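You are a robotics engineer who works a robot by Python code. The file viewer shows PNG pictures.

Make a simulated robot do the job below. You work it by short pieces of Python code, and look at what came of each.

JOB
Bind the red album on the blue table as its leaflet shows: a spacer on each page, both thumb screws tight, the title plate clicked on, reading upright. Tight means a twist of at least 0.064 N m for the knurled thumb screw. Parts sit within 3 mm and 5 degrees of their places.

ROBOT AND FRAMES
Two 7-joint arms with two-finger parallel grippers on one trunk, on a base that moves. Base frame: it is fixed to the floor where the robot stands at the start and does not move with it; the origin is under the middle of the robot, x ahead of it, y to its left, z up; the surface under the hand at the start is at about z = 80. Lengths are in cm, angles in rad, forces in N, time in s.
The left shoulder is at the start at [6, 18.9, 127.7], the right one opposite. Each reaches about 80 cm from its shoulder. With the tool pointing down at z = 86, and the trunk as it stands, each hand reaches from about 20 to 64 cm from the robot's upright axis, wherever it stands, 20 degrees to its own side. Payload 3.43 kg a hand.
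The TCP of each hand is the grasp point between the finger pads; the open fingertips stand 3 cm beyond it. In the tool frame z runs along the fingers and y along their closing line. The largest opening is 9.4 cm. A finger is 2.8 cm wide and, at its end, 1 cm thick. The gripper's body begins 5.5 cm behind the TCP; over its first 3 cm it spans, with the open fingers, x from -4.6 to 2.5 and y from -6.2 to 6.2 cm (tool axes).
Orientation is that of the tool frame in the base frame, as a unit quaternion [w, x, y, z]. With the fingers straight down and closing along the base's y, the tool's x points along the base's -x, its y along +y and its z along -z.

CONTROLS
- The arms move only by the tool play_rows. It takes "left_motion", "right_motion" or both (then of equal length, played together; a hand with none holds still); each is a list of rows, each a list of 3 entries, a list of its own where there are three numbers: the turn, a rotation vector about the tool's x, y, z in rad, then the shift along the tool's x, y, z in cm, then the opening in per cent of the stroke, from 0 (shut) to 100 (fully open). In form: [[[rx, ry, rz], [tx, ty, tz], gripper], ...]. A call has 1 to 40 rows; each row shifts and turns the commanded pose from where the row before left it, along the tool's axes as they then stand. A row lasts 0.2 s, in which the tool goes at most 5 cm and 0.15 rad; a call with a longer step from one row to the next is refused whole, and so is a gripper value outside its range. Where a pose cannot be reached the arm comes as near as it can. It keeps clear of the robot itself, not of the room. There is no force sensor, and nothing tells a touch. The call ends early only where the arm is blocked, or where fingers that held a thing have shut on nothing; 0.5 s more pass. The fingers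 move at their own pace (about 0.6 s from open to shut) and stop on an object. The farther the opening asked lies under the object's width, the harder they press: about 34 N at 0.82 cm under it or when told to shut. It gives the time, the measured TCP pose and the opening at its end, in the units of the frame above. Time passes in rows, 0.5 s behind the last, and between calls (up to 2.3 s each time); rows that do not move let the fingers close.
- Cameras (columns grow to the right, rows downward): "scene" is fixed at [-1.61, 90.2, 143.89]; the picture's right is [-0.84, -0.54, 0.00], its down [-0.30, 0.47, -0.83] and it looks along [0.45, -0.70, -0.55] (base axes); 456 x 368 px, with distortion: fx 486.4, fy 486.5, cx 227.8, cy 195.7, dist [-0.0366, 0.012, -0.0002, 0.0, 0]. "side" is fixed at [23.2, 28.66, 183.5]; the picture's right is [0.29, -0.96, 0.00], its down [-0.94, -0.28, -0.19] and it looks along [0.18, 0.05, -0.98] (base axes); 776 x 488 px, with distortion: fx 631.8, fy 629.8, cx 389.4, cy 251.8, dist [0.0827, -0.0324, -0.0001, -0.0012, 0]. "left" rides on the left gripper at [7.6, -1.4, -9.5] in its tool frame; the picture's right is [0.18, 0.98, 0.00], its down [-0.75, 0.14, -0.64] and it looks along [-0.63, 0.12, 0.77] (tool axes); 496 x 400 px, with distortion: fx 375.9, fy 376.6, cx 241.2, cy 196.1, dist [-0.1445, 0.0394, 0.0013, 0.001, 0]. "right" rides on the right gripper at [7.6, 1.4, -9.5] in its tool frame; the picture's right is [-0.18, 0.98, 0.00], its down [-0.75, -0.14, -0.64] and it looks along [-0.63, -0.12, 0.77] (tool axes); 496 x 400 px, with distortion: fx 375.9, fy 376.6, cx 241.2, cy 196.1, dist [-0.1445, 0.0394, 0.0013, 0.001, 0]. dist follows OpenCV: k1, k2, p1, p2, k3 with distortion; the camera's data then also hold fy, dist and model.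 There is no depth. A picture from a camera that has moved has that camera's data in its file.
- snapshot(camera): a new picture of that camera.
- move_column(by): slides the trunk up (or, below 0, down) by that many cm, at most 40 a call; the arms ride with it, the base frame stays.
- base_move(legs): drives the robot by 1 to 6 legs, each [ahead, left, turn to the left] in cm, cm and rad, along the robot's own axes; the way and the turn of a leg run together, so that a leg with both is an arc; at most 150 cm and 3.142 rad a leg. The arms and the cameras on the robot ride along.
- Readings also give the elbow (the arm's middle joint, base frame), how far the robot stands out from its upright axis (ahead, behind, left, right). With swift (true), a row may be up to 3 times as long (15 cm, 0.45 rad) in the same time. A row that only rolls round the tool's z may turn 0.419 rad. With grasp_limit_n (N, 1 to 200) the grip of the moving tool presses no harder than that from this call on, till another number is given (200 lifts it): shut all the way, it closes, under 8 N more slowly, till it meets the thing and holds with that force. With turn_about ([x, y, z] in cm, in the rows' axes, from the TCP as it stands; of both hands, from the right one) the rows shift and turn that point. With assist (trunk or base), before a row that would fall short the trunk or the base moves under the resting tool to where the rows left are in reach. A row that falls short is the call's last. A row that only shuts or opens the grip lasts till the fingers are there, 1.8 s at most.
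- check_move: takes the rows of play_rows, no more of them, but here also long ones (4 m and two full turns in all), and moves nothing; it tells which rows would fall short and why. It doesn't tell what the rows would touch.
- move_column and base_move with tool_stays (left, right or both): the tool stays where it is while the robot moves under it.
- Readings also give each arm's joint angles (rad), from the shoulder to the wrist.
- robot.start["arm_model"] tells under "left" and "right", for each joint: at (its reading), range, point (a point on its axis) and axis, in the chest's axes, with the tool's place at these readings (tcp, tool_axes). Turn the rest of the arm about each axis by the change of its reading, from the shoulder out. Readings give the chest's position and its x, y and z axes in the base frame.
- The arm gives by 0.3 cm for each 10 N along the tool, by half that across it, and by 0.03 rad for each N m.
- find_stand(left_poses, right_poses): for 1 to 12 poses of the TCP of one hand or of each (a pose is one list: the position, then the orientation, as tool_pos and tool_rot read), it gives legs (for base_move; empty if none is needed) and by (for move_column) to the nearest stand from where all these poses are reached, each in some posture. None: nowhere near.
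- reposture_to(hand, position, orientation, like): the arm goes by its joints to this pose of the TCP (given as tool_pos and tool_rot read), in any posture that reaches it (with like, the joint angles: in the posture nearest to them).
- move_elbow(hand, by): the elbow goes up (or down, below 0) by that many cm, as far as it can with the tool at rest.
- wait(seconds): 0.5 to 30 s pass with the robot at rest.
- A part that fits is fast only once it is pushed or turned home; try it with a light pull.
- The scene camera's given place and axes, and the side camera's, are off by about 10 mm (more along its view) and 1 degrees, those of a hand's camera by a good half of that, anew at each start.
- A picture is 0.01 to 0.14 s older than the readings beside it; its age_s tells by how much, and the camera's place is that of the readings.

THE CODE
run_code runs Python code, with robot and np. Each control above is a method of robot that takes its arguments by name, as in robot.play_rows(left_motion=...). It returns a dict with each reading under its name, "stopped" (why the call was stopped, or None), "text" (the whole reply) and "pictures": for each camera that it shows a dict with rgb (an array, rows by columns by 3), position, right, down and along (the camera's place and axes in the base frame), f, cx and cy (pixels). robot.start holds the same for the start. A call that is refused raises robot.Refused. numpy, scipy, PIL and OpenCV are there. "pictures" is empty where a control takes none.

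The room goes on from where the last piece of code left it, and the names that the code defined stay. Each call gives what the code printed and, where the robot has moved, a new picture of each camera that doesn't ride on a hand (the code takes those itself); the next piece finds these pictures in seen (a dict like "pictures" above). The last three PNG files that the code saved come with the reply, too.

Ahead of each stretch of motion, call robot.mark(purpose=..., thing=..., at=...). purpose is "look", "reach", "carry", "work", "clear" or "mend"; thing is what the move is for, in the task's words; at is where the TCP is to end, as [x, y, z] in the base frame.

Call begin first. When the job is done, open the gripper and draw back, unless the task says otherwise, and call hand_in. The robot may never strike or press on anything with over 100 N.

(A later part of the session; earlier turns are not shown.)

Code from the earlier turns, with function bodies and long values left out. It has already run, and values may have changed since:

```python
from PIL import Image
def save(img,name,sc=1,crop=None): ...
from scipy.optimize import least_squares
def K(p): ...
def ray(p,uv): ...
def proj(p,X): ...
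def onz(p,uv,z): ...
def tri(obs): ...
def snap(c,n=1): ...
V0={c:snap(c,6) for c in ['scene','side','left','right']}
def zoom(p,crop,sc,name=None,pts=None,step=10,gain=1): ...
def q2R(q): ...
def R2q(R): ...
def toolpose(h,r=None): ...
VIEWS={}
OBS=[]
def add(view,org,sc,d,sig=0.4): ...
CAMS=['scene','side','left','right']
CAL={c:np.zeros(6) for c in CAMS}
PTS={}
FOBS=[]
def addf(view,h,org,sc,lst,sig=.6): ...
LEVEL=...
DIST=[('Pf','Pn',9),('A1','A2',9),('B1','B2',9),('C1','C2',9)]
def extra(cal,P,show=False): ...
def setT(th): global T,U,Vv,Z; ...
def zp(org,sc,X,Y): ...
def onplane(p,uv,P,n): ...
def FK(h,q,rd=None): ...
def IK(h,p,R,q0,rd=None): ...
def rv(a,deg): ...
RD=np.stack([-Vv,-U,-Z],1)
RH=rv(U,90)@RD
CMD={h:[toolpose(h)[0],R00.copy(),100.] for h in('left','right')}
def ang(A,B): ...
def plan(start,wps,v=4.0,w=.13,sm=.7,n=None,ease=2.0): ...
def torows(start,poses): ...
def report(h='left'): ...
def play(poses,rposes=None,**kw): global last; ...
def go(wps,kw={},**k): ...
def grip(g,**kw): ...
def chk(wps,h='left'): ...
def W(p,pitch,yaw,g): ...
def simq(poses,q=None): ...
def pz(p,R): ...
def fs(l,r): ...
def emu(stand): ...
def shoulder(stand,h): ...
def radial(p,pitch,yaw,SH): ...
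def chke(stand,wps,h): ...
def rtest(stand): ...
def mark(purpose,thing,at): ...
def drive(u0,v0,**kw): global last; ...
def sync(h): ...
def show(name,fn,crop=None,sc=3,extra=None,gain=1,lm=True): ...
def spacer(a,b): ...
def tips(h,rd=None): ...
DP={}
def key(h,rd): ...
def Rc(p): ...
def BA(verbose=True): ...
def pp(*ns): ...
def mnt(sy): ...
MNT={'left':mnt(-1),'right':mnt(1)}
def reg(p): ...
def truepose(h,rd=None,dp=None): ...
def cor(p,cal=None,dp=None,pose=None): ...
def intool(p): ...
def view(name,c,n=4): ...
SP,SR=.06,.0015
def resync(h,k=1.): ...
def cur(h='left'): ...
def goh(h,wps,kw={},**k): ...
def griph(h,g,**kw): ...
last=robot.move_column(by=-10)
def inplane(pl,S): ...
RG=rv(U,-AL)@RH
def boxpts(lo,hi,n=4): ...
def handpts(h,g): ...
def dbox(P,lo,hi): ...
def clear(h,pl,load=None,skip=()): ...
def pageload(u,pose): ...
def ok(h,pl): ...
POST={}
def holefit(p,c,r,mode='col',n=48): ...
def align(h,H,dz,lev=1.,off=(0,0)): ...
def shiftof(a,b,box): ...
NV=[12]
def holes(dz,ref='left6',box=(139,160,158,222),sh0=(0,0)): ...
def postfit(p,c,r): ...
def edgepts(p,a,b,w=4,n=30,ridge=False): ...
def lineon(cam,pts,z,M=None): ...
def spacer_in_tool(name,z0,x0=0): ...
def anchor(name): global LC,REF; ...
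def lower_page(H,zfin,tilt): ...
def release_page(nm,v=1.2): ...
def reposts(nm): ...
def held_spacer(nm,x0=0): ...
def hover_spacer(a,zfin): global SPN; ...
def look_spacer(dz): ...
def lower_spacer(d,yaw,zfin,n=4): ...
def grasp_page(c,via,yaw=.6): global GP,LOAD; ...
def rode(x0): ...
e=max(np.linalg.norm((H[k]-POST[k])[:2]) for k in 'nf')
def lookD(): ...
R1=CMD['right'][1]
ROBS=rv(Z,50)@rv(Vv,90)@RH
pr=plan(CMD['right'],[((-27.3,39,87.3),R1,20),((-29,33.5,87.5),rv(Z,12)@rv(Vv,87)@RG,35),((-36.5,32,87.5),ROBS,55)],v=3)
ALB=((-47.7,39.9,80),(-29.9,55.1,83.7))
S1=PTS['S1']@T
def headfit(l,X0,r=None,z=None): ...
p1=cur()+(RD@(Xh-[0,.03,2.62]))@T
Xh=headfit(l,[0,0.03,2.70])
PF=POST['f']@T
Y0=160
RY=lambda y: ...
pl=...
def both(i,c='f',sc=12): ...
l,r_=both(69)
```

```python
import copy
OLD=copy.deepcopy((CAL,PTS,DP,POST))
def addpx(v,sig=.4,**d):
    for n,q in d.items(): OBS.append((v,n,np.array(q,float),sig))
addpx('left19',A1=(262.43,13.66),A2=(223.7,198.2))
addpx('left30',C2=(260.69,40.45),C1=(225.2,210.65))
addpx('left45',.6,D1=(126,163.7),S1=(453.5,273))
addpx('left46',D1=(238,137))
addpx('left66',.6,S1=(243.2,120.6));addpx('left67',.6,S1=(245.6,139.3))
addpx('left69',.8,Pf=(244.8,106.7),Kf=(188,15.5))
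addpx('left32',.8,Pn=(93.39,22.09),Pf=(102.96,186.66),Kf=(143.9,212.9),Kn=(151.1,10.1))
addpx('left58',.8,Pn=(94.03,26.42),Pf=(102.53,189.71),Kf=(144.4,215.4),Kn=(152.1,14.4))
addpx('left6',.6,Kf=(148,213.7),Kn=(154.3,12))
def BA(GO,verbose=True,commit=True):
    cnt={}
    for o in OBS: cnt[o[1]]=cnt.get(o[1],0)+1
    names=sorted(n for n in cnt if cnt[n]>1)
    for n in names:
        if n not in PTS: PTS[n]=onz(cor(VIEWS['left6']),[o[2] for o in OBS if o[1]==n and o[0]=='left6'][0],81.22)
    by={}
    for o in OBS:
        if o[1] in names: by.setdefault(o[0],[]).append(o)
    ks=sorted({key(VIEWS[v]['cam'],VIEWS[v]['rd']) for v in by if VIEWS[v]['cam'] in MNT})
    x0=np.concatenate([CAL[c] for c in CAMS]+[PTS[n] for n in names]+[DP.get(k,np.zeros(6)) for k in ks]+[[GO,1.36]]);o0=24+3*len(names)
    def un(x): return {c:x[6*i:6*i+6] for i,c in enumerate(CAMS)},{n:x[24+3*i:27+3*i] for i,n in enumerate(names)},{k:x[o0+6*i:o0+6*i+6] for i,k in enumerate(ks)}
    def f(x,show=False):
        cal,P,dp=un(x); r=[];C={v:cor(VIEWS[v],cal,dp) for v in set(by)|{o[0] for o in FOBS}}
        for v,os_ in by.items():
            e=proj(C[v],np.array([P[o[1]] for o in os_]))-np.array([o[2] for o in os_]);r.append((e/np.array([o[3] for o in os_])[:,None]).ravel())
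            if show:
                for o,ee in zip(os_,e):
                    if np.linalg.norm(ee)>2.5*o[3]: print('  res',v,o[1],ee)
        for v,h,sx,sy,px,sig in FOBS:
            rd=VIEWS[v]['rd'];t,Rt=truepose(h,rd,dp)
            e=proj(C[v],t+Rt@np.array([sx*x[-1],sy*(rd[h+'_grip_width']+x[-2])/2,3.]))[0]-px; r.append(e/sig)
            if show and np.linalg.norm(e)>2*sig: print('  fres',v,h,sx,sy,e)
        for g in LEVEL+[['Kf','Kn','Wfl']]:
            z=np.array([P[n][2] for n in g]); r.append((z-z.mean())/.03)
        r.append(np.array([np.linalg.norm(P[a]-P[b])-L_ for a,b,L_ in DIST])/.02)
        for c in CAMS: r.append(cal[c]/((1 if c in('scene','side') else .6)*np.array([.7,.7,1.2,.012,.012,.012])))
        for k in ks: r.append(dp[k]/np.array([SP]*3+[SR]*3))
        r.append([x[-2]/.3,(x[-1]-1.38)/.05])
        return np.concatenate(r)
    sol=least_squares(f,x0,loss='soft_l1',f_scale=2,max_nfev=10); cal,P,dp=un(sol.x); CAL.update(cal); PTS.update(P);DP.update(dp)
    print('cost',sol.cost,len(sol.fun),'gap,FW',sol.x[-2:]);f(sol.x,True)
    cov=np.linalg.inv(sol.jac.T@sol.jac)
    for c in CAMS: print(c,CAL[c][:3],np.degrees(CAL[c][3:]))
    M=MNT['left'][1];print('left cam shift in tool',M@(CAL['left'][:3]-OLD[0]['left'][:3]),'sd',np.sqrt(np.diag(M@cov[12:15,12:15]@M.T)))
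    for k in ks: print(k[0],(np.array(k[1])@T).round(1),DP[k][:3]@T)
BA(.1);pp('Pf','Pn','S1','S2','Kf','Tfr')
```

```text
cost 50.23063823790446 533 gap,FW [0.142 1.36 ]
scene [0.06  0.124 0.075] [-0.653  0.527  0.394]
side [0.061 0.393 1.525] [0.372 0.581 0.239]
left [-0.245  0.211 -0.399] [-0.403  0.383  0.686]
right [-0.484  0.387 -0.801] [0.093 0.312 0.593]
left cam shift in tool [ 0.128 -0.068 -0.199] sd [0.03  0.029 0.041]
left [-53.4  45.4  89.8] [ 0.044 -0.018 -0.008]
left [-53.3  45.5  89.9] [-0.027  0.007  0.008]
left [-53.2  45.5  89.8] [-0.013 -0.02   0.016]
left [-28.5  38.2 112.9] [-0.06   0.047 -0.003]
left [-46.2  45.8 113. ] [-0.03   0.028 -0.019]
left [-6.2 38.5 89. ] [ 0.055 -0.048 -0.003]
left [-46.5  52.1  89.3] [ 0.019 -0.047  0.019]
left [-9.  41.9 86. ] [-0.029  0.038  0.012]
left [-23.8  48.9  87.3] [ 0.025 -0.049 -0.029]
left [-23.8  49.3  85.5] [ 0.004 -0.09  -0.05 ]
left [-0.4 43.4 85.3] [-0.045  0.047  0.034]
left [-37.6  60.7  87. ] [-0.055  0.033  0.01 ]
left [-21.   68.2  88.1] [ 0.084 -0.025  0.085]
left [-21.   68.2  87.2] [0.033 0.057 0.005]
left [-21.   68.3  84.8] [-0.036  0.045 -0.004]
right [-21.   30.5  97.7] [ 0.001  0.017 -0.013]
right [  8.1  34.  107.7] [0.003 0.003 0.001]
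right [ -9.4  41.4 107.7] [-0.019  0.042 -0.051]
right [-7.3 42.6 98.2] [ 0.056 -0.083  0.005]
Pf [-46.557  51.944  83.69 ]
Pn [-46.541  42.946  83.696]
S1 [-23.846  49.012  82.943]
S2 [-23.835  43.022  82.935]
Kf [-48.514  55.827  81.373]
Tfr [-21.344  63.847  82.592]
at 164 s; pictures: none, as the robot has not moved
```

```python
import inspect
sd=cor(V0['side'])
print({k:np.round(v,3) for k,v in PTS.items()})
print(CAL)
print(cur('left'),cur('right'))
print(last.keys())
print(VIEWS['left69'].keys())
```

```text
{'A1': array([45.969, 57.594, 82.558]), 'A2': array([48.653, 49.003, 82.557]), 'B1': array([58.287, 44.151, 81.38 ]), 'B2': array([60.469, 35.424, 81.365]), 'Bbn': array([41.477, 24.931, 81.195]), 'Btf': array([55.905, 29.531, 98.693]), 'C1': array([36.249, 26.085, 81.373]), 'C2': array([38.352, 17.335, 81.375]), 'D1': array([42.318, 13.027, 81.369]), 'Gbn': array([42.864, 20.359, 81.169]), 'Gtf': array([57.25 , 25.029, 98.704]), 'Mnr': array([37.439,  5.847, 80.912]), 'Obn': array([44.21 , 15.78 , 81.202]), 'Otf': array([58.615, 20.45 , 98.713]), 'Pf': array([36.478, 59.457, 83.69 ]), 'Pn': array([27.86 , 56.87 , 83.696]), 'Rbn': array([45.54 , 11.213, 81.164]), 'Rtf': array([60.115, 15.507, 98.723]), 'Rtn': array([45.596, 11.167, 98.73 ]), 'S1': array([40.157, 36.855, 82.943]), 'S2': array([34.419, 35.132, 82.935]), 'Wfl': array([39.402, 58.471, 81.398]), 'Wfr': array([43.411, 44.982, 81.422]), 'Wnr': array([29.993, 41.018, 81.416]), 'Ybn': array([40.092, 29.522, 81.225]), 'Ytf': array([54.479, 34.21 , 98.71 ]), 'Ytn': array([40.002, 29.861, 98.71 ]), 'Gtn': array([42.746, 20.653, 98.708]), 'Otn': array([44.084, 16.083, 98.707]), 'Tfl': array([53.39 , 44.483, 82.574]), 'Tfr': array([55.088, 38.695, 82.592]), 'Tnl': array([50.704, 43.663, 82.58 ]), 'Tnr':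 array([52.426, 37.884, 82.577]), 'Btn': array([41.344, 25.236, 98.704]), 'Kf': array([39.64 , 62.441, 81.373]), 'Kn': array([27.114, 58.717, 81.385])}
{'scene': array([ 0.06 ,  0.124,  0.075, -0.011,  0.009,  0.007]), 'side': array([0.061, 0.393, 1.525, 0.006, 0.01 , 0.004]), 'left': array([-0.245,  0.211, -0.399, -0.007,  0.007,  0.012]), 'right': array([-0.484,  0.387, -0.801,  0.002,  0.005,  0.01 ])}
[-46.453  51.97   89.2  ] [-36.5  32.   87.5]
dict_keys(['stopped', 'text', 'time_s', 'left_tool_pos', 'left_tool_rot', 'left_grip_width', 'left_joint angles', 'left_elbow', 'right_tool_pos', 'right_tool_rot', 'right_grip_width', 'right_joint angles', 'right_elbow', "left joints allow a turn about the tool's z of", 'trunk travel left (down, up)', 'robot x, y, heading', 'stands out', 'chest position', 'chest axes', 'pictures'])
dict_keys(['position', 'right', 'down', 'along', 'f', 'cx', 'cy', 'fy', 'dist', 'model', 'age_s', 'rgb', 'cam', 'sd', 'rd', 'cmd'])
at 164 s; pictures: none, as the robot has not moved
```

```python
print(last['text'])
l=VIEWS['left69']; r=VIEWS['right69']
from PIL import Image
Image.fromarray(l['rgb'].astype(np.uint8)).resize((992,800),Image.BICUBIC).save('a.png')
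Image.fromarray(r['rgb'].astype(np.uint8)).resize((992,800),Image.BICUBIC).save('b.png')
zoom(l,(200,85,290,185),9,'c.png')
print(DP)
print(truepose('left'))
```

```text
time_s: 163.7
left_tool_pos: [36.66, 59.49, 89.28]
left_tool_rot: [-0.001, 0.999, -0.034, 0.001]
left_grip_width: 1.53
left_joint angles: [0.307, 0.703, 0.585, 1.29, -0.003, 0.559, 2.77]
left_elbow: [19.87, 53.79, 131.21]
right_tool_pos: [20.26, 44.12, 87.51]
right_tool_rot: [0.146, 0.144, 0.693, 0.692]
right_grip_width: 5.09
right_joint angles: [-0.768, 1.157, 0.831, 1.412, -0.401, -1.81, 1.468]
right_elbow: [14.31, 27.37, 114.8]
left joints allow a turn about the tool's z of: [5.76, -0.175]
trunk travel left (down, up): [-75.0, 24.0]
robot x, y, heading: [-11.3, 27.0, 0.004]
stands out: [58.5, 26.4, 37.3, 28.0]
chest position: [-11.28, 27.35, 117.85]
chest axes: [[1.0, 0.0014, -0.0018], [-0.0014, 1.0, -0.0014], [0.0018, 0.0014, 1.0]]
{('left', (28.48, 38.27, 112.93)): array([ 0.028,  0.071, -0.003,  0.002, -0.   , -0.   ]), ('left', (30.66, 57.35, 112.97)): array([ 0.018,  0.037, -0.019, -0.   ,  0.001, -0.   ]), ('left', (59.31, 39.6, 88.09)): array([ 0.   , -0.088,  0.085, -0.   ,  0.   ,  0.   ]), ('right', (34.92, 1.95, 107.7)): array([ 0.004, -0.002,  0.001, -0.   , -0.   ,  0.   ]), ('right', (36.99, 20.85, 107.7)): array([ 0.035,  0.03 , -0.051, -0.   ,  0.   ,  0.   ]), ('left', (59.51, 39.62, 84.76)): array([ 0.032,  0.047, -0.004, -0.   , -0.   , -0.   ]), ('left', (28.36, 64.02, 89.79)): array([-0.023,  0.007,  0.016,  0.   , -0.   , -0.001]), ('left', (59.39, 39.59, 87.25)): array([ 0.064, -0.015,  0.005, -0.   , -0.   ,  0.   ]), ('right', (23.24, 28.87, 97.69)): array([ 0.016,  0.004, -0.013,  0.   , -0.   ,  0.   ]), ('right', (38.77, 19.19, 98.17)): array([-0.064, -0.078,  0.005,  0.   ,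  0.   ,  0.   ]), ('left', (28.28, 64.07, 89.68)): array([-0.055, -0.095,  0.067, -0.   ,  0.   ,  0.002]), ('left', (28.35, 64.1, 89.9)): array([-0.001,  0.028,  0.008,  0.   , -0.   ,  0.   ]), ('left', (28.27, 63.87, 89.98)): array([-0.069, -0.05 , -0.089, -0.   ,  0.001,  0.001]), ('left', (28.26, 64.11, 89.77)): array([-0.004, -0.047, -0.008, -0.   , -0.   , -0.   ]), ('left', (35.13, 16.97, 89.05)): array([-0.031, -0.067, -0.003, -0.   ,  0.   , -0.   ]), ('left', (36.66, 59.49, 89.28)): array([-0.039, -0.032,  0.019, -0.   ,  0.   ,  0.   ]), ('left', (37.61, 20.56, 85.97)): array([ 0.029,  0.039,  0.012,  0.   , -0.   , -0.   ]), ('left', (40.03, 36.79, 87.31)): array([-0.04 , -0.038, -0.029, -0.   ,  0.   , -0.   ]), ('left', (40.4, 36.88, 85.46)): array([-0.085, -0.03 , -0.05 , -0.   ,  0.   ,  0.   ]), ('left', (41.47, 12.8, 85.28)): array([ 0.033,  0.057,  0.034,  0.   , -0.   ,  0.   ]), ('left', (47.38, 53.37, 87.0)): array([ 0.016,  0.062,  0.01 ,  0.   , -0.   ,  0.   ])}
(array([36.54 , 59.575, 89.284]), array([[ 0.998, -0.066,  0.002],
       [-0.066, -0.998,  0.002],
       [ 0.002, -0.003, -1.   ]]))
at 164 s; pictures: a.png, b.png, c.png
```

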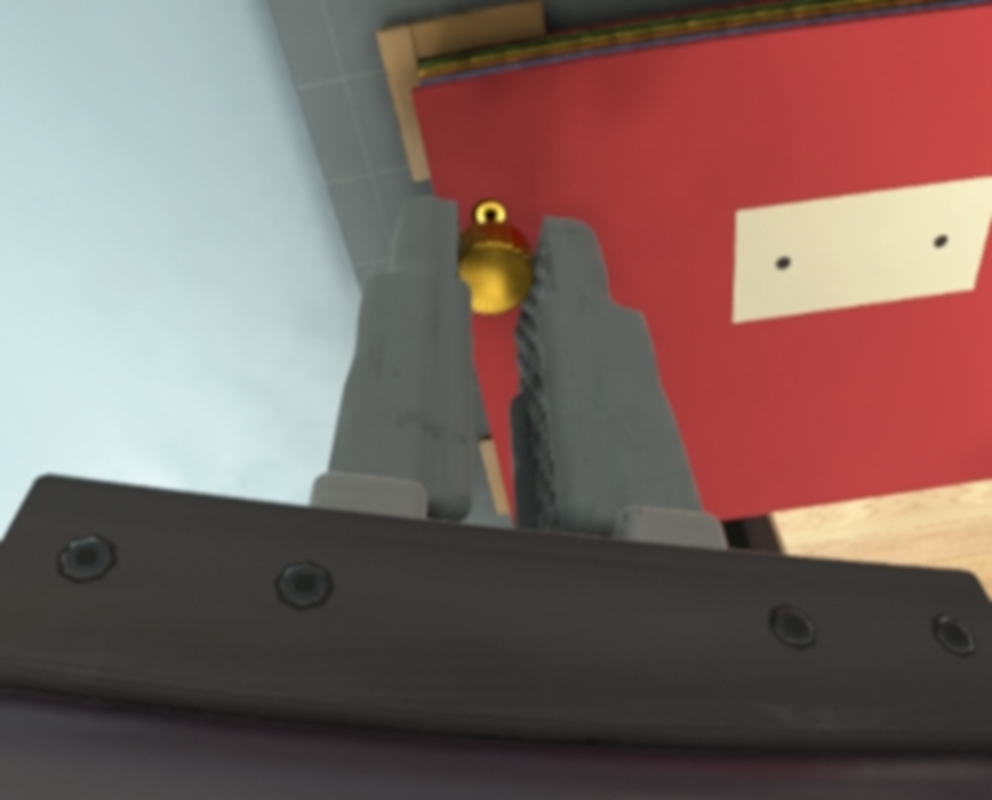

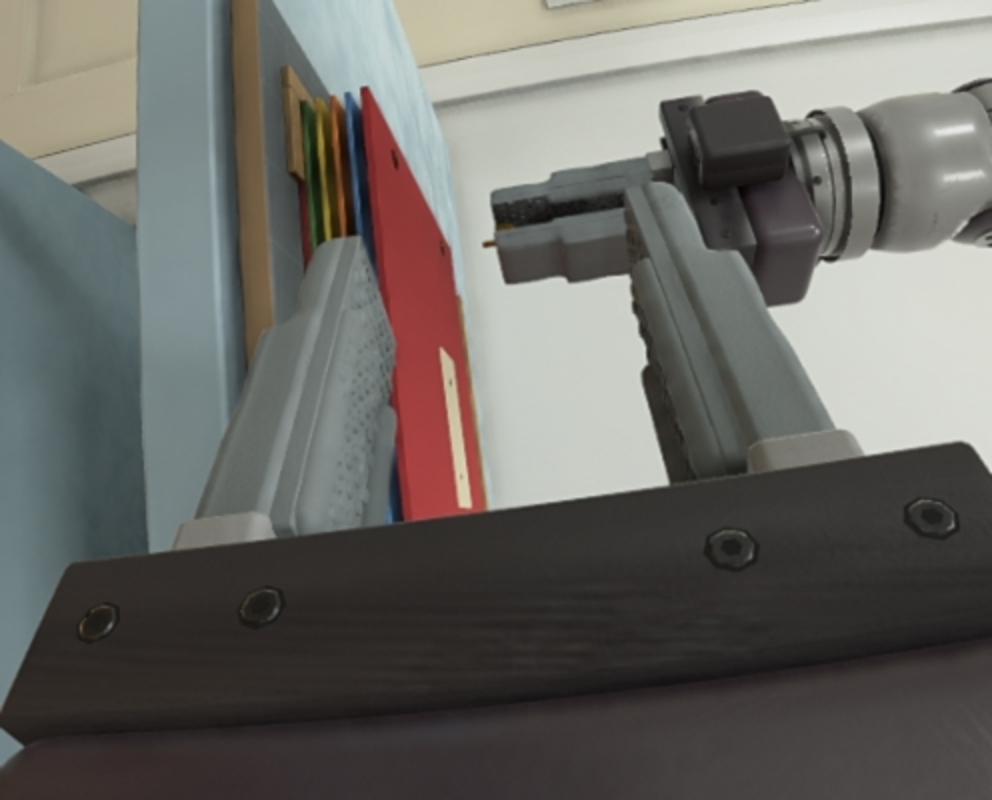

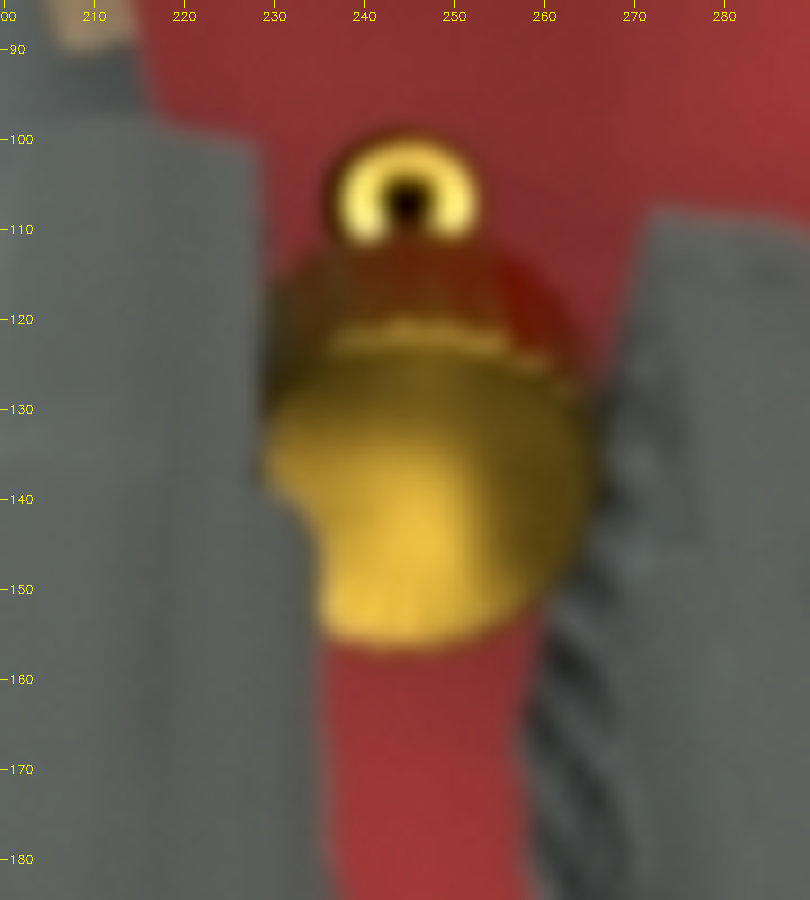

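```python
lc=cor(l); rc=cor(r)
lt=intool(l)
p,R=truepose('left')
print('tool true uvz',p@T)
Xp=onz(lc,(244.8,106.7),PTS['Pf'][2]); print('post from left',Xp@T,'PTS',PTS['Pf']@T,'in tool',R.T@(Xp-p))
Xr=onz(rc,(220.5,123.7),PTS['Pf'][2]+0.07); print('hole from right',Xr@T, proj(rc,PTS['Pf']+[0,0,0.07]), proj(rc,PTS['Pn']+[0,0,0.07]))
for z in (2.2,2.3,2.4,2.5,2.6):
    print(z, onz(lt,(245.5,139.5),z))
print([k for k in VIEWS][-14:])
for k in list(VIEWS)[-14:]:
    v_=VIEWS[k]; print(k, v_['cam'], v_['rd'][0] if isinstance(v_['rd'],(list,tuple)) else v_['rd'])
```

```text
.0006, 1.0]]}
right66 right {'stopped': None, 'text': "time_s: 156.6\nleft_tool_pos: [40.03, 36.79, 87.31]\nleft_tool_rot: [0.002, -0.145, 0.989, 0.001]\nleft_grip_width: 3.13\nleft_joint angles: [-0.206, 0.829, 0.541, 1.166, -0.007, 0.6, 0.501]\nleft_elbow: [21.8, 40.4, 128.25]\nright_tool_pos: [20.24, 44.08, 87.53]\nright_tool_rot: [0.146, 0.144, 0.693, 0.692]\nright_grip_width: 5.09\nright_joint angles: [-0.77, 1.155, 0.829, 1.414, -0.4, -1.81, 1.468]\nright_elbow: [14.42, 27.68, 114.85]\nleft joints allow a turn about the tool's z of: [3.491, -2.443]\ntrunk travel left (down, up): [-75.0, 24.0]\nrobot x, y, heading: [-11.31, 27.0, 0.004]\nstands out: [56.3, 26.4, 26.7, 28.1]\nchest position: [-11.24, 27.23, 117.78]\nchest axes: [[1.0, 0.0014, -0.0018], [-0.0014, 1.0, -0.0006], [0.0018, 0.0006, 1.0]]", 'time_s': 156.6, 'left_tool_pos': [40.03, 36.79, 87.31], 'left_tool_rot': [0.002, -0.145, 0.989, 0.001], 'left_grip_width': 3.13, 'left_joint angles': [-0.206, 0.829, 0.541, 1.166, -0.007, 0.6, 0.501], 'left_elbow': [21.8, 40.4, 128.25], 'right_tool_pos': [20.24, 44.08, 87.53], 'right_tool_rot': [0.146, 0.144, 0.693, 0.692], 'right_grip_width': 5.09, 'right_joint angles': [-0.77, 1.155, 0.829, 1.414, -0.4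, -1.81, 1.468], 'right_elbow': [14.42, 27.68, 114.85], "left joints allow a turn about the tool's z of": [3.491, -2.443], 'trunk travel left (down, up)': [-75.0, 24.0], 'robot x, y, heading': [-11.31, 27.0, 0.004], 'stands out': [56.3, 26.4, 26.7, 28.1], 'chest position': [-11.24, 27.23, 117.78], 'chest axes': [[1.0, 0.0014, -0.0018], [-0.0014, 1.0, -0.0006], [0.0018, 0.0006, 1.0]]}
left67 left {'stopped': None, 'text': "time_s: 157.6\nleft_tool_pos: [40.4, 36.88, 85.46]\nleft_tool_rot: [0.001, -0.145, 0.989, 0.0]\nleft_grip_width: 2.37\nleft_joint angles: [-0.202, 0.895, 0.534, 1.121, -0.003, 0.59, 0.492]\nleft_elbow: [22.47, 40.48, 126.47]\nright_tool_pos: [20.25, 44.08, 87.53]\nright_tool_rot: [0.146, 0.144, 0.693, 0.692]\nright_grip_width: 5.09\nright_joint angles: [-0.77, 1.155, 0.829, 1.414, -0.4, -1.81, 1.468]\nright_elbow: [14.42, 27.68, 114.85]\nleft joints allow a turn about the tool's z of: [3.491, -2.443]\ntrunk travel left (down, up): [-75.0, 24.0]\nrobot x, y, heading: [-11.3, 27.0, 0.004]\nstands out: [56.7, 26.4, 26.7, 28.1]\nchest position: [-11.24, 27.24, 117.88]\nchest axes: [[1.0, 0.0014, -0.0019], [-0.0014, 1.0, -0.0006], [0.0019, 0.0006, 1.0]]", 'time_s': 157.6, 'left_tool_pos': [40.4, 36.88, 85.46], 'left_tool_rot': [0.001, -0.145, 0.989, 0.0], 'left_grip_width': 2.37, 'left_joint angles': [-0.202, 0.895, 0.534, 1.121, -0.003, 0.59, 0.492], 'left_elbow': [22.47, 40.48, 126.47], 'right_tool_pos': [20.25, 44.08, 87.53], 'right_tool_rot': [0.146, 0.144, 0.693, 0.692], 'right_grip_width': 5.09, 'right_joint angles': [-0.77, 1.155, 0.829, 1.414, -0.4, -1.81, 1.468], 'right_elbow': [14.42, 27.68, 114.85], "left joints allow a turn about the tool's z of": [3.491, -2.443], 'trunk travel left (down, up)': [-75.0, 24.0], 'robot x, y, heading': [-11.3, 27.0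, 0.004], 'stands out': [56.7, 26.4, 26.7, 28.1], 'chest position': [-11.24, 27.24, 117.88], 'chest axes': [[1.0, 0.0014, -0.0019], [-0.0014, 1.0, -0.0006], [0.0019, 0.0006, 1.0]]}
left68 left {'stopped': None, 'text': "time_s: 158.5\nleft_tool_pos: [40.42, 36.86, 85.44]\nleft_tool_rot: [-0.002, -0.144, 0.99, 0.0]\nleft_grip_width: 1.53\nleft_joint angles: [-0.201, 0.899, 0.532, 1.117, 0.0, 0.595, 0.489]\nleft_elbow: [22.67, 40.31, 126.65]\nright_tool_pos: [20.26, 44.08, 87.52]\nright_tool_rot: [0.146, 0.144, 0.693, 0.692]\nright_grip_width: 5.09\nright_joint angles: [-0.77, 1.155, 0.829, 1.414, -0.4, -1.81, 1.468]\nright_elbow: [14.42, 27.68, 114.85]\nleft joints allow a turn about the tool's z of: [3.491, -2.443]\ntrunk travel left (down, up): [-75.0, 24.0]\nrobot x, y, heading: [-11.3, 27.0, 0.004]\nstands out: [56.8, 26.4, 26.7, 28.1]\nchest position: [-11.23, 27.24, 117.88]\nchest axes: [[1.0, 0.0014, -0.0019], [-0.0014, 1.0, -0.0006], [0.0019, 0.0006, 1.0]]", 'time_s': 158.5, 'left_tool_pos': [40.42, 36.86, 85.44], 'left_tool_rot': [-0.002, -0.144, 0.99, 0.0], 'left_grip_width': 1.53, 'left_joint angles': [-0.201, 0.899, 0.532, 1.117, 0.0, 0.595, 0.489], 'left_elbow': [22.67, 40.31, 126.65], 'right_tool_pos': [20.26, 44.08, 87.52], 'right_tool_rot': [0.146, 0.144, 0.693, 0.692], 'right_grip_width': 5.09, 'right_joint angles': [-0.77, 1.155, 0.829, 1.414, -0.4, -1.81, 1.468], 'right_elbow': [14.42, 27.68, 114.85], "left joints allow a turn about the tool's z of": [3.491, -2.443], 'trunk travel left (down, up)': [-75.0, 24.0], 'robot x, y, heading': [-11.3, 27.0, 0.004], 'stands out': [56.8, 26.4, 26.7, 28.1], 'chest position': [-11.23, 27.24, 117.88], 'chest axes': [[1.0, 0.0014, -0.0019], [-0.0014, 1.0, -0.0006], [0.0019, 0.0006, 1.0]]}
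left69 left {'stopped': None, 'text': "time_s: 163.7\nleft_tool_pos: [36.66, 59.49, 89.28]\nleft_tool_rot: [-0.001, 0.999, -0.034, 0.001]\nleft_grip_width: 1.53\nleft_joint angles: [0.307, 0.703, 0.585, 1.29, -0.003, 0.559, 2.77]\nleft_elbow: [19.87, 53.79, 131.21]\nright_tool_pos: [20.26, 44.12, 87.51]\nright_tool_rot: [0.146, 0.144, 0.693, 0.692]\nright_grip_width: 5.09\nright_joint angles: [-0.768, 1.157, 0.831, 1.412, -0.401, -1.81, 1.468]\nright_elbow: [14.31, 27.37, 114.8]\nleft joints allow a turn about the tool's z of: [5.76, -0.175]\ntrunk travel left (down, up): [-75.0, 24.0]\nrobot x, y, heading: [-11.3, 27.0, 0.004]\nstands out: [58.5, 26.4, 37.3, 28.0]\nchest position: [-11.28, 27.35, 117.85]\nchest axes: [[1.0, 0.0014, -0.0018], [-0.0014, 1.0, -0.0014], [0.0018, 0.0014, 1.0]]", 'time_s': 163.7, 'left_tool_pos': [36.66, 59.49, 89.28], 'left_tool_rot': [-0.001, 0.999, -0.034, 0.001], 'left_grip_width': 1.53, 'left_joint angles': [0.307, 0.703, 0.585, 1.29, -0.003, 0.559, 2.77], 'left_elbow': [19.87, 53.79, 131.21], 'right_tool_pos': [20.26, 44.12, 87.51], 'right_tool_rot': [0.146, 0.144, 0.693, 0.692], 'right_grip_width': 5.09, 'right_joint angles': [-0.768, 1.157, 0.831, 1.412, -0.401, -1.81, 1.468], 'right_elbow': [14.31, 27.37, 114.8], "left joints allow a turn about the tool's z of": [5.76, -0.175], 'trunk travel left (down, up)': [-75.0, 24.0], 'robot x, y, heading': [-11.3, 27.0, 0.004], 'stands out': [58.5, 26.4, 37.3, 28.0], 'chest position': [-11.28, 27.35, 117.85], 'chest axes': [[1.0, 0.0014, -0.0018], [-0.0014, 1.0, -0.0014], [0.0018, 0.0014, 1.0]]}
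right69 right {'stopped': None, 'text': "time_s: 163.7\nleft_tool_pos: [36.66, 59.49, 89.28]\nleft_tool_rot: [-0.001, 0.999, -0.034, 0.001]\nleft_grip_width: 1.53\nleft_joint angles: [0.307, 0.703, 0.585, 1.29, -0.003, 0.559, 2.77]\nleft_elbow: [19.87, 53.79, 131.21]\nright_tool_pos: [20.26, 44.12, 87.51]\nright_tool_rot: [0.146, 0.144, 0.693, 0.692]\nright_grip_width: 5.09\nright_joint angles: [-0.768, 1.157, 0.831, 1.412, -0.401, -1.81, 1.468]\nright_elbow: [14.31, 27.37, 114.8]\nleft joints allow a turn about the tool's z of: [5.76, -0.175]\ntrunk travel left (down, up): [-75.0, 24.0]\nrobot x, y, heading: [-11.3, 27.0, 0.004]\nstands out: [58.5, 26.4, 37.3, 28.0]\nchest position: [-11.28, 27.35, 117.85]\nchest axes: [[1.0, 0.0014, -0.0018], [-0.0014, 1.0, -0.0014], [0.0018, 0.0014, 1.0]]", 'time_s': 163.7, 'left_tool_pos': [36.66, 59.49, 89.28], 'left_tool_rot': [-0.001, 0.999, -0.034, 0.001], 'left_grip_width': 1.53, 'left_joint angles': [0.307, 0.703, 0.585, 1.29, -0.003, 0.559, 2.77], 'left_elbow': [19.87, 53.79, 131.21], 'right_tool_pos': [20.26, 44.12, 87.51], 'right_tool_rot': [0.146, 0.144, 0.693, 0.692], 'right_grip_width': 5.09, 'right_joint angles': [-0.768, 1.157, 0.831, 1.412, -0.401, -1.81, 1.468], 'right_elbow': [14.31, 27.37, 114.8], "left joints allow a turn about the tool's z of": [5.76, -0.175], 'trunk travel left (down, up)': [-75.0, 24.0], 'robot x, y, heading': [-11.3, 27.0, 0.004], 'stands out': [58.5, 26.4, 37.3, 28.0], 'chest position': [-11.28, 27.35, 117.85], 'chest axes': [[1.0, 0.0014, -0.0018], [-0.0014, 1.0, -0.0014], [0.0018, 0.0014, 1.0]]}
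at 164 s; pictures: none, as the robot has not moved
```

```python
print('tool true uvz',p@T)
print('post from left',Xp@T,'PTS',PTS['Pf']@T,'in tool',R.T@(Xp-p))
print('hole from right',Xr@T, proj(rc,PTS['Pf']+[0,0,0.07]), proj(rc,PTS['Pn']+[0,0,0.07]))
for z in (2.2,2.3,2.4,2.5,2.6):
    print(z, onz(lt,(245.5,139.5),z))
# screw head from pick geometry
p67,R67=truepose('left',VIEWS['left67']['rd'])
print('S1 in tool at pick',R67.T@(PTS['S1']-p67))
zoom(r,(210,85,290,150),12,'a.png')
zoom(VIEWS['left67'],(200,85,290,185),9,'b.png')
zoom(VIEWS['left68'],(200,85,290,185),9,'c.png')
```

```text
tool true uvz [-46.653  52.037  89.284]
post from left [-46.586  51.952  83.69 ] PTS [-46.557  51.944  83.69 ] in tool [-0.068  0.107  5.594]
hole from right [-46.61   51.912  83.76 ] [[220.63 124.35]] [[196.753  80.653]]
2.2 [ 0.277 -0.001  2.2  ]
2.3 [0.217 0.013 2.3  ]
2.4 [0.156 0.027 2.4  ]
2.5 [0.095 0.04  2.5  ]
2.6 [0.034 0.054 2.6  ]
S1 in tool at pick [0.148 0.034 2.454]
at 164 s; pictures: a.png, b.png, c.png
```

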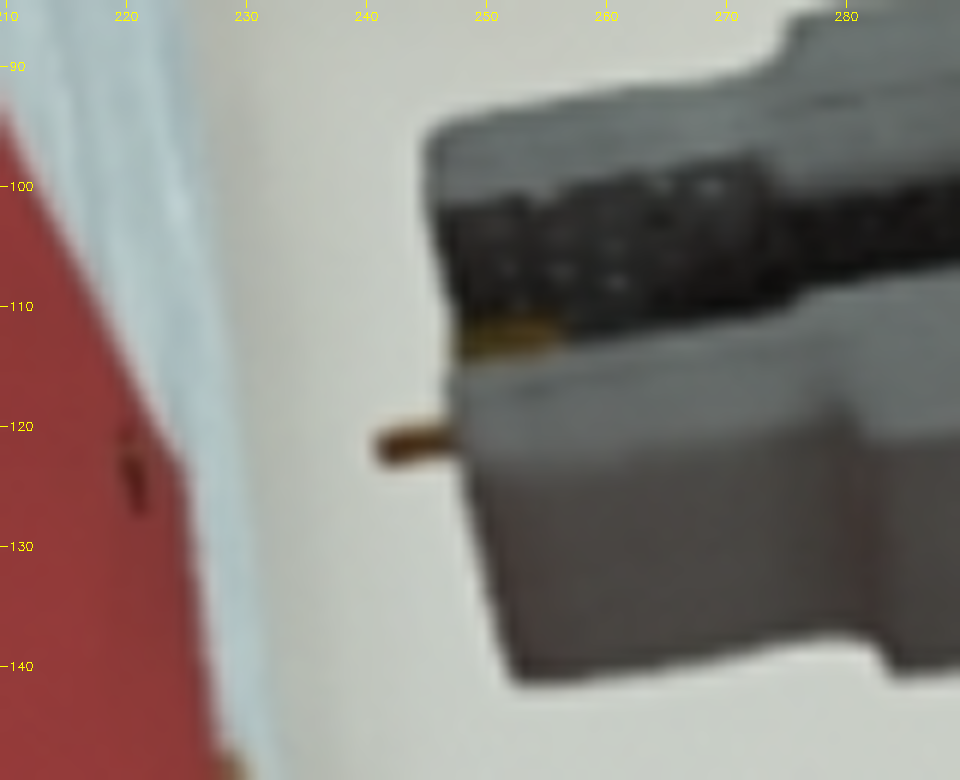

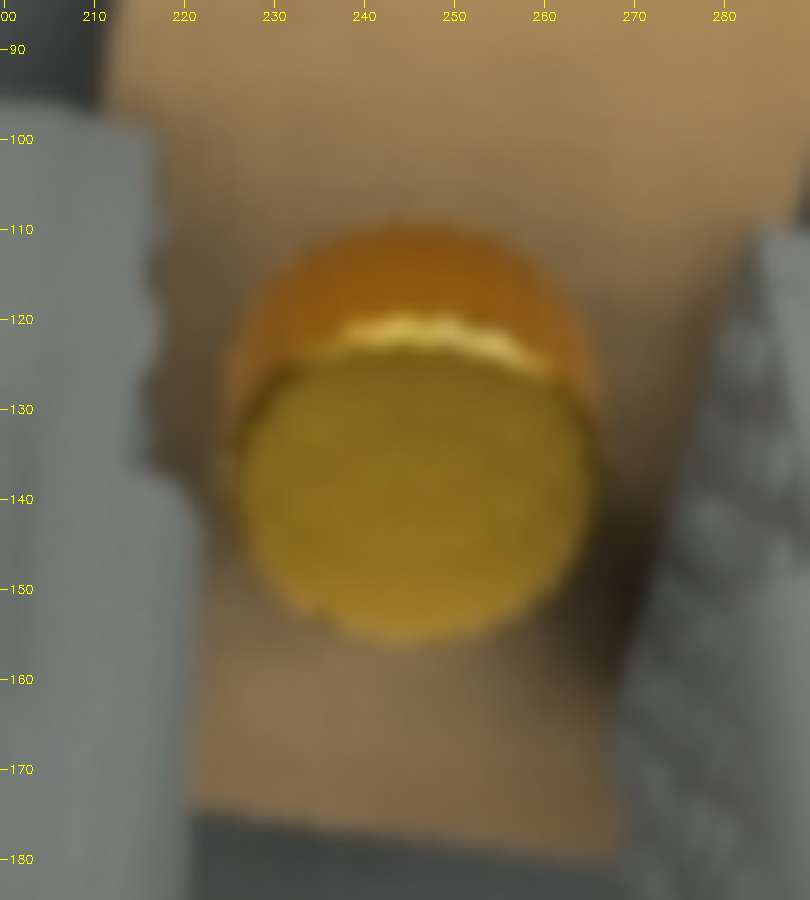

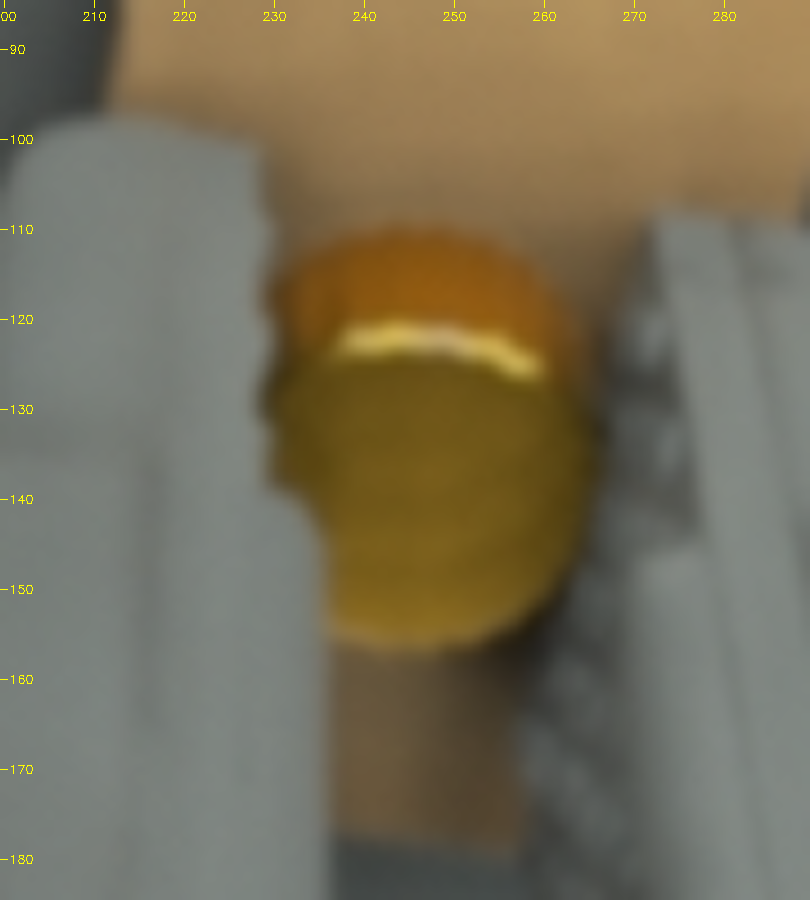

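```python
ray=onplane(rc,(241.0,121.9),p+R[:,1]*0.02,R[:,1]); print('tip in tool (y=.02)',R.T@(ray-p), ray@T)
print('cam',np.array(rc['position'])@T)
d=(ray-np.array(rc['position']));d/=np.linalg.norm(d);print('ray dir in tool',R.T@d, d@T)
for x in (0.0,0.15,0.3):
  print(x,[np.round(proj(rc,p+R@np.array([x,0.02,z]))[0],1) for z in (2.4,3.15,3.8)])
# vertical line through hole
for z in (0,1,1.7,2.4):
    print(z,proj(rc,Xp+[0,0,0.07+z]))
```

```text
tip in tool (y=.02) [0.212 0.02  3.636] [-46.566  52.239  85.648]
cam [-33.649  19.311  88.52 ]
ray dir in tool [ 0.743 -0.664  0.084] [-0.364  0.928 -0.081]
0.0 [array([253.8, 118.2]), array([245.8, 119.5]), array([238.9, 120.7])]
0.15 [array([254. , 119.2]), array([246. , 120.6]), array([239.2, 121.8])]
0.3 [array([254.2, 120.3]), array([246.3, 121.6]), array([239.4, 122.8])]
0 [[220.612 124.096]]
1 [[231.142 122.252]]
1.7 [[238.556 120.965]]
2.4 [[246.002 119.682]]
at 164 s; pictures: none, as the robot has not moved
```

```python
mark('carry','far thumb screw',(-46.48,51.68,86.9))
go([((-46.48,51.68,88.3),RY(160),0),((-46.48,51.68,87.5),RY(160),0)],v=0.6)
both(70,'f')
l=VIEWS['left70']; r=VIEWS['right70']
print(np.array(last['left_tool_pos'])@T, last['left_grip_width'])
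zoom(r,(205,100,255,145),18,'b.png')
Image.fromarray(l['rgb'].astype(np.uint8)).resize((992,800),Image.BICUBIC).save('a.png')
```

```text
left t 165.0 uvz [-46.549  51.808  87.53 ] err [-0.069  0.128  0.03 ] rot err deg [ 0.109 -0.036 -0.037] grip 1.53 
   q [0.305, 0.742, 0.597, 1.274, -0.003, 0.527, 2.779] chest [-11.27, 27.34, 117.85] stopped None
  cam-derived err left [-0.163  0.182  0.03 ] [0.194 0.033 0.108]
  cam-derived err right [0.074 0.05  0.118] [ 0.013 -0.055 -0.111]
[-46.549  51.808  87.53 ] 1.53
at 165 s; pictures: scene, side, b.png, a.png
```

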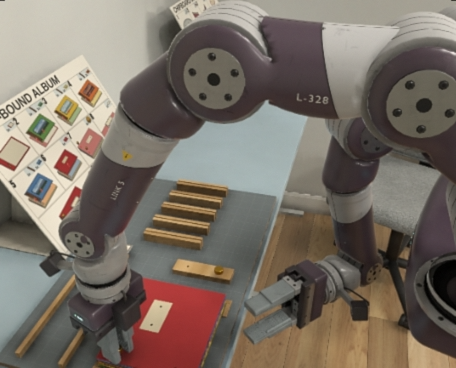

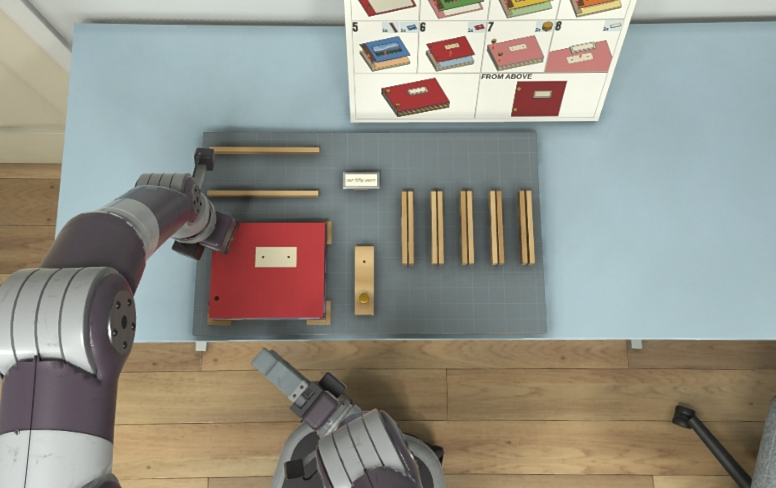

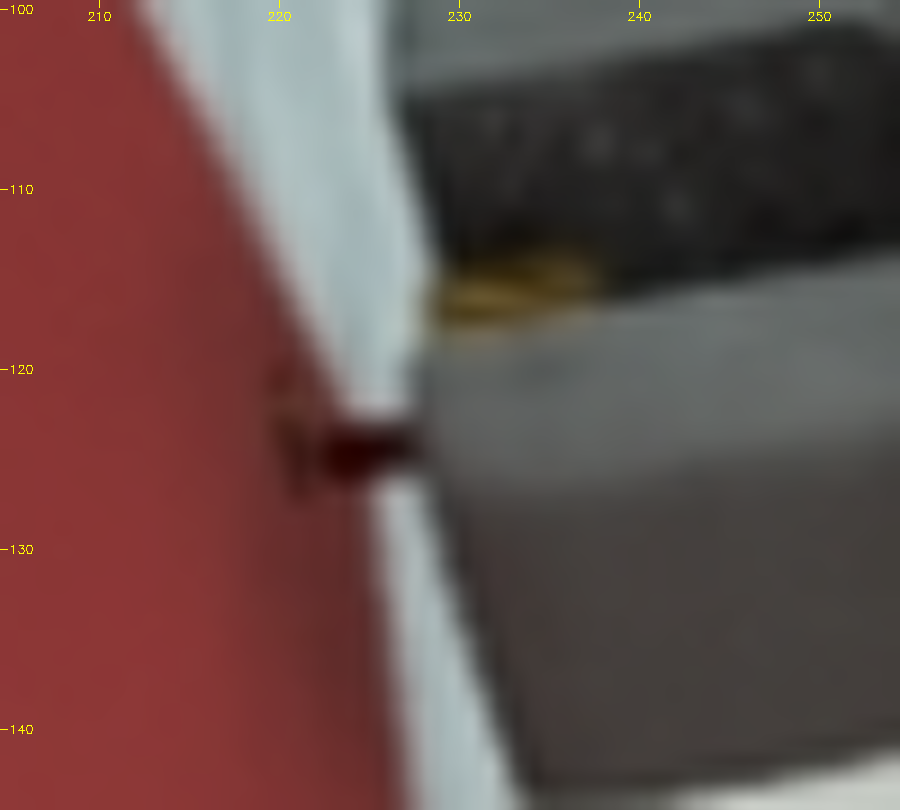

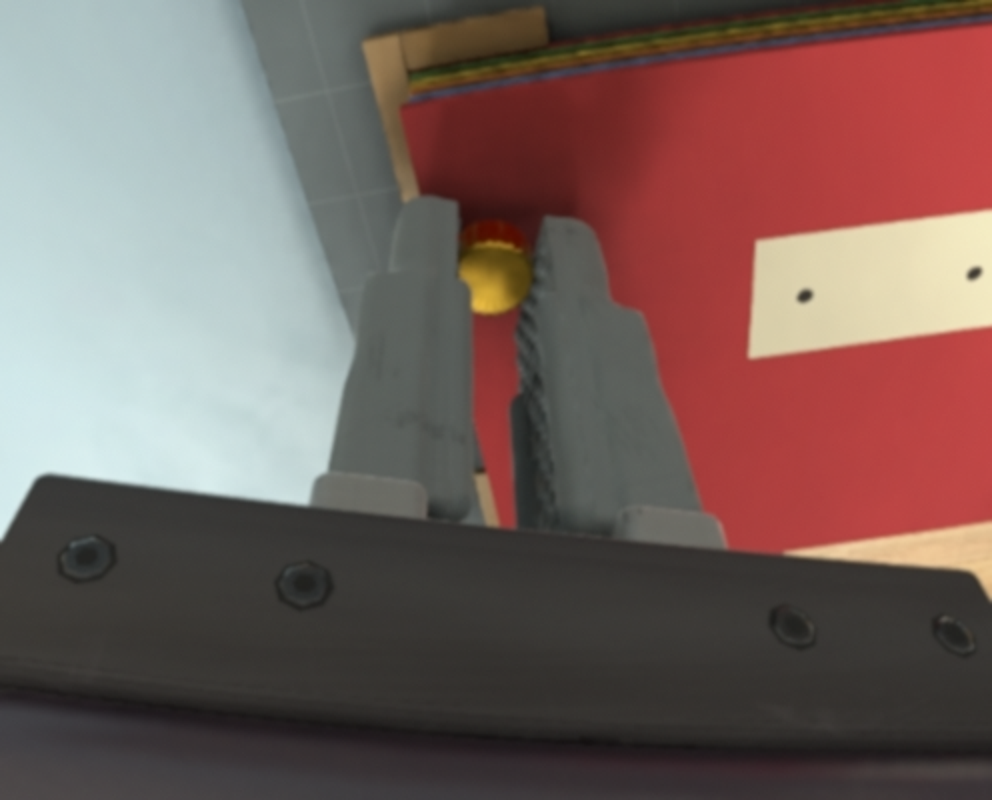

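```python
from scipy.optimize import least_squares
import cv2
def dot(p,c,rad=7):
    g=p['rgb'].astype(float).mean(2); c=np.array(c,float)
    for _ in range(3):
        yy,xx=np.mgrid[0:g.shape[0],0:g.shape[1]]
        d=np.hypot(xx-c[0],yy-c[1]); bg=np.median(g[(d>rad)&(d<rad+2)])
        w=np.clip(bg*0.93-g,0,None)*(d<=rad)
        c=np.array([(w*xx).sum(),(w*yy).sum()])/w.sum()
    return c
def corner(p,c,ch=1,win=4):
    g=p['rgb'][:,:,ch].astype(np.float32).copy()
    return cv2.cornerSubPix(g,np.array([[c]],np.float32),(win,win),(-1,-1),(3,40,0.001))[0,0].astype(float)
l69=VIEWS['left69'];l70=VIEWS['left70']
f69=[dot(l69,(391.3,131)),dot(l69,(470,120.3)),corner(l69,(368,105)),corner(l69,(366,161.5)),corner(l69,(206.5,45.5),0)]
f70=[dot(l70,(402.3,147.5)),dot(l70,(487,136.3),6),corner(l70,(378,120)),corner(l70,(374,179)),corner(l70,(200,53),0)]
ZC=PTS['Pf'][2]+0.07
lc=cor(l69)
LAB=np.array([onz(lc,f,ZC) for f in f69]); print(LAB@T); print(np.linalg.norm(LAB[0]-LAB[1]))
pc=dot(l69,(244.8,106.7),3.5); print(pc)
Xp=onz(lc,(244.9,106.9),PTS['Pf'][2]); print(Xp@T)
def relpose(l,feats,W,zfix=None,rot=False):
    lt=intool(l); p0,R0=truepose(l['cam'],l['rd'])
    def f(x):
        R=rv(Z,x[3])@R0
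        P=(W-(p0+x[:3]))@R
        e=(proj(lt,P)-np.array(feats)).ravel()/0.25
        return np.r_[e,x[3]/0.15,(p0[2]+x[2]-zfix)/0.02 if zfix is not None else 0]
    s=least_squares(f,np.zeros(4)); 
    return p0+s.x[:3],rv(Z,s.x[3])@R0,s.fun
p70,R70,e=relpose(l70,f70,LAB); print(p70@T,e,'post in tool',R70.T@(Xp-p70))
rc=cor(VIEWS['right70'])
tip=onplane(rc,(222.3,124.7),p70+R70[:,1]*0.02,R70[:,1]); print('tip',R70.T@(tip-p70),tip@T)
zoom(VIEWS['right69'],(210,113,232,135),36,'a.png',step=2);zoom(VIEWS['right70'],(210,113,232,135),36,'b.png',step=2)
```

```text
Traceback (most recent call last):
  File "code102", line 20, in <module>
    LAB=np.array([onz(lc,f,ZC) for f in f69]); print(LAB@T); print(np.linalg.norm(LAB[0]-LAB[1]))
                  ~~~^^^^^^^^^
  File "code3", line 17, in onz
    o,d=ray(p,uv); return o+d*(z-o[2])/d[2]
        ~~~^^^^^^
TypeError: 'numpy.ndarray' object is not callable
at 165 s; pictures: none, as the robot has not moved
```

```python
def ray(p,uv):
    K=np.array([[p['f'],0,p['cx']],[0,p.get('fy',p['f']),p['cy']],[0,0,1.]])
    n=cv2.undistortPointsIter(np.array([[uv]],float),K,np.array(p['dist'],float),None,None,(3,100,1e-10))[0,0] if hasattr(cv2,'undistortPointsIter') else cv2.undistortPoints(np.array([[uv]],float),K,np.array(p['dist'],float))[0,0]
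    d=np.array(p['right'])*n[0]+np.array(p['down'])*n[1]+np.array(p['along'])
    return np.array(p['position'],float),d/np.linalg.norm(d)
import types
def names(c):
    s=set(c.co_names)
    for k in c.co_consts:
        if isinstance(k,types.CodeType): s|=names(k)
    return s
for n_,f_ in list(globals().items()):
    if isinstance(f_,types.FunctionType) and f_.__code__.co_filename.startswith('code'):
        u=names(f_.__code__)&{'dot','corner','p','R','d','l','r','f','e','x','z','k','lc','rc','lt','pc','tip','ray','Xp','Xr'}
        if u: print(n_,u)
lc=cor(l69)
LAB=np.array([onz(lc,f,ZC) for f in f69]); print(LAB@T); print(np.linalg.norm(LAB[0]-LAB[1]))
print(proj(lc,LAB)-np.array(f69))
Xp=onz(lc,(244.9,106.9),PTS['Pf'][2]); print(Xp@T)
def relpose(l,feats,W,zfix=None,rot=False):
    lt=intool(l); p0,R0=truepose(l['cam'],l['rd'])
    def f(x):
        R=rv(Z,x[3])@R0
        P=(W-(p0+x[:3]))@R
        e=(proj(lt,P)-np.array(feats)).ravel()/0.25
        return np.r_[e,x[3]/0.15,(p0[2]+x[2]-zfix)/0.02 if zfix is not None else 0]
    s=least_squares(f,np.zeros(4)); 
    return p0+s.x[:3],rv(Z,s.x[3])@R0,s.fun
p70,R70,e_=relpose(l70,f70,LAB); print(p70@T,e_,'post in tool',R70.T@(Xp-p70))
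rc=cor(VIEWS['right70'])
tip_=onplane(rc,(222.3,124.7),p70+R70[:,1]*0.02,R70[:,1]); print('tip',R70.T@(tip_-p70),tip_@T)
zoom(VIEWS['right69'],(210,113,232,135),36,'a.png',step=2);zoom(VIEWS['right70'],(210,113,232,135),36,'b.png',step=2)
```

```text
onz {'ray'}
tri {'ray'}
BA {'x'}
onplane {'ray'}
IK {'x'}
spacer_in_tool {'x'}
anchor {'x'}
held_spacer {'x'}
headfit {'x'}
[[-39.805  49.52   83.76 ]
 [-35.84   49.524  83.76 ]
 [-41.005  51.114  83.76 ]
 [-41.004  47.932  83.76 ]
 [-47.507  55.064  83.76 ]]
3.965136212203334
[[-0.  0.]
 [-0.  0.]
 [-0.  0.]
 [-0.  0.]
 [ 0.  0.]]
[-46.583  51.942  83.69 ]
[-46.492  51.743  87.378] [-1.55   0.905  3.535 -2.788 -4.476  1.007 -1.18   3.683  3.321 -2.256 -3.599  0.   ] post in tool [ 0.145 -0.151  3.688]
tip [0.093 0.02  3.452] [-46.441  51.832  83.926]
at 165 s; pictures: a.png, b.png
```

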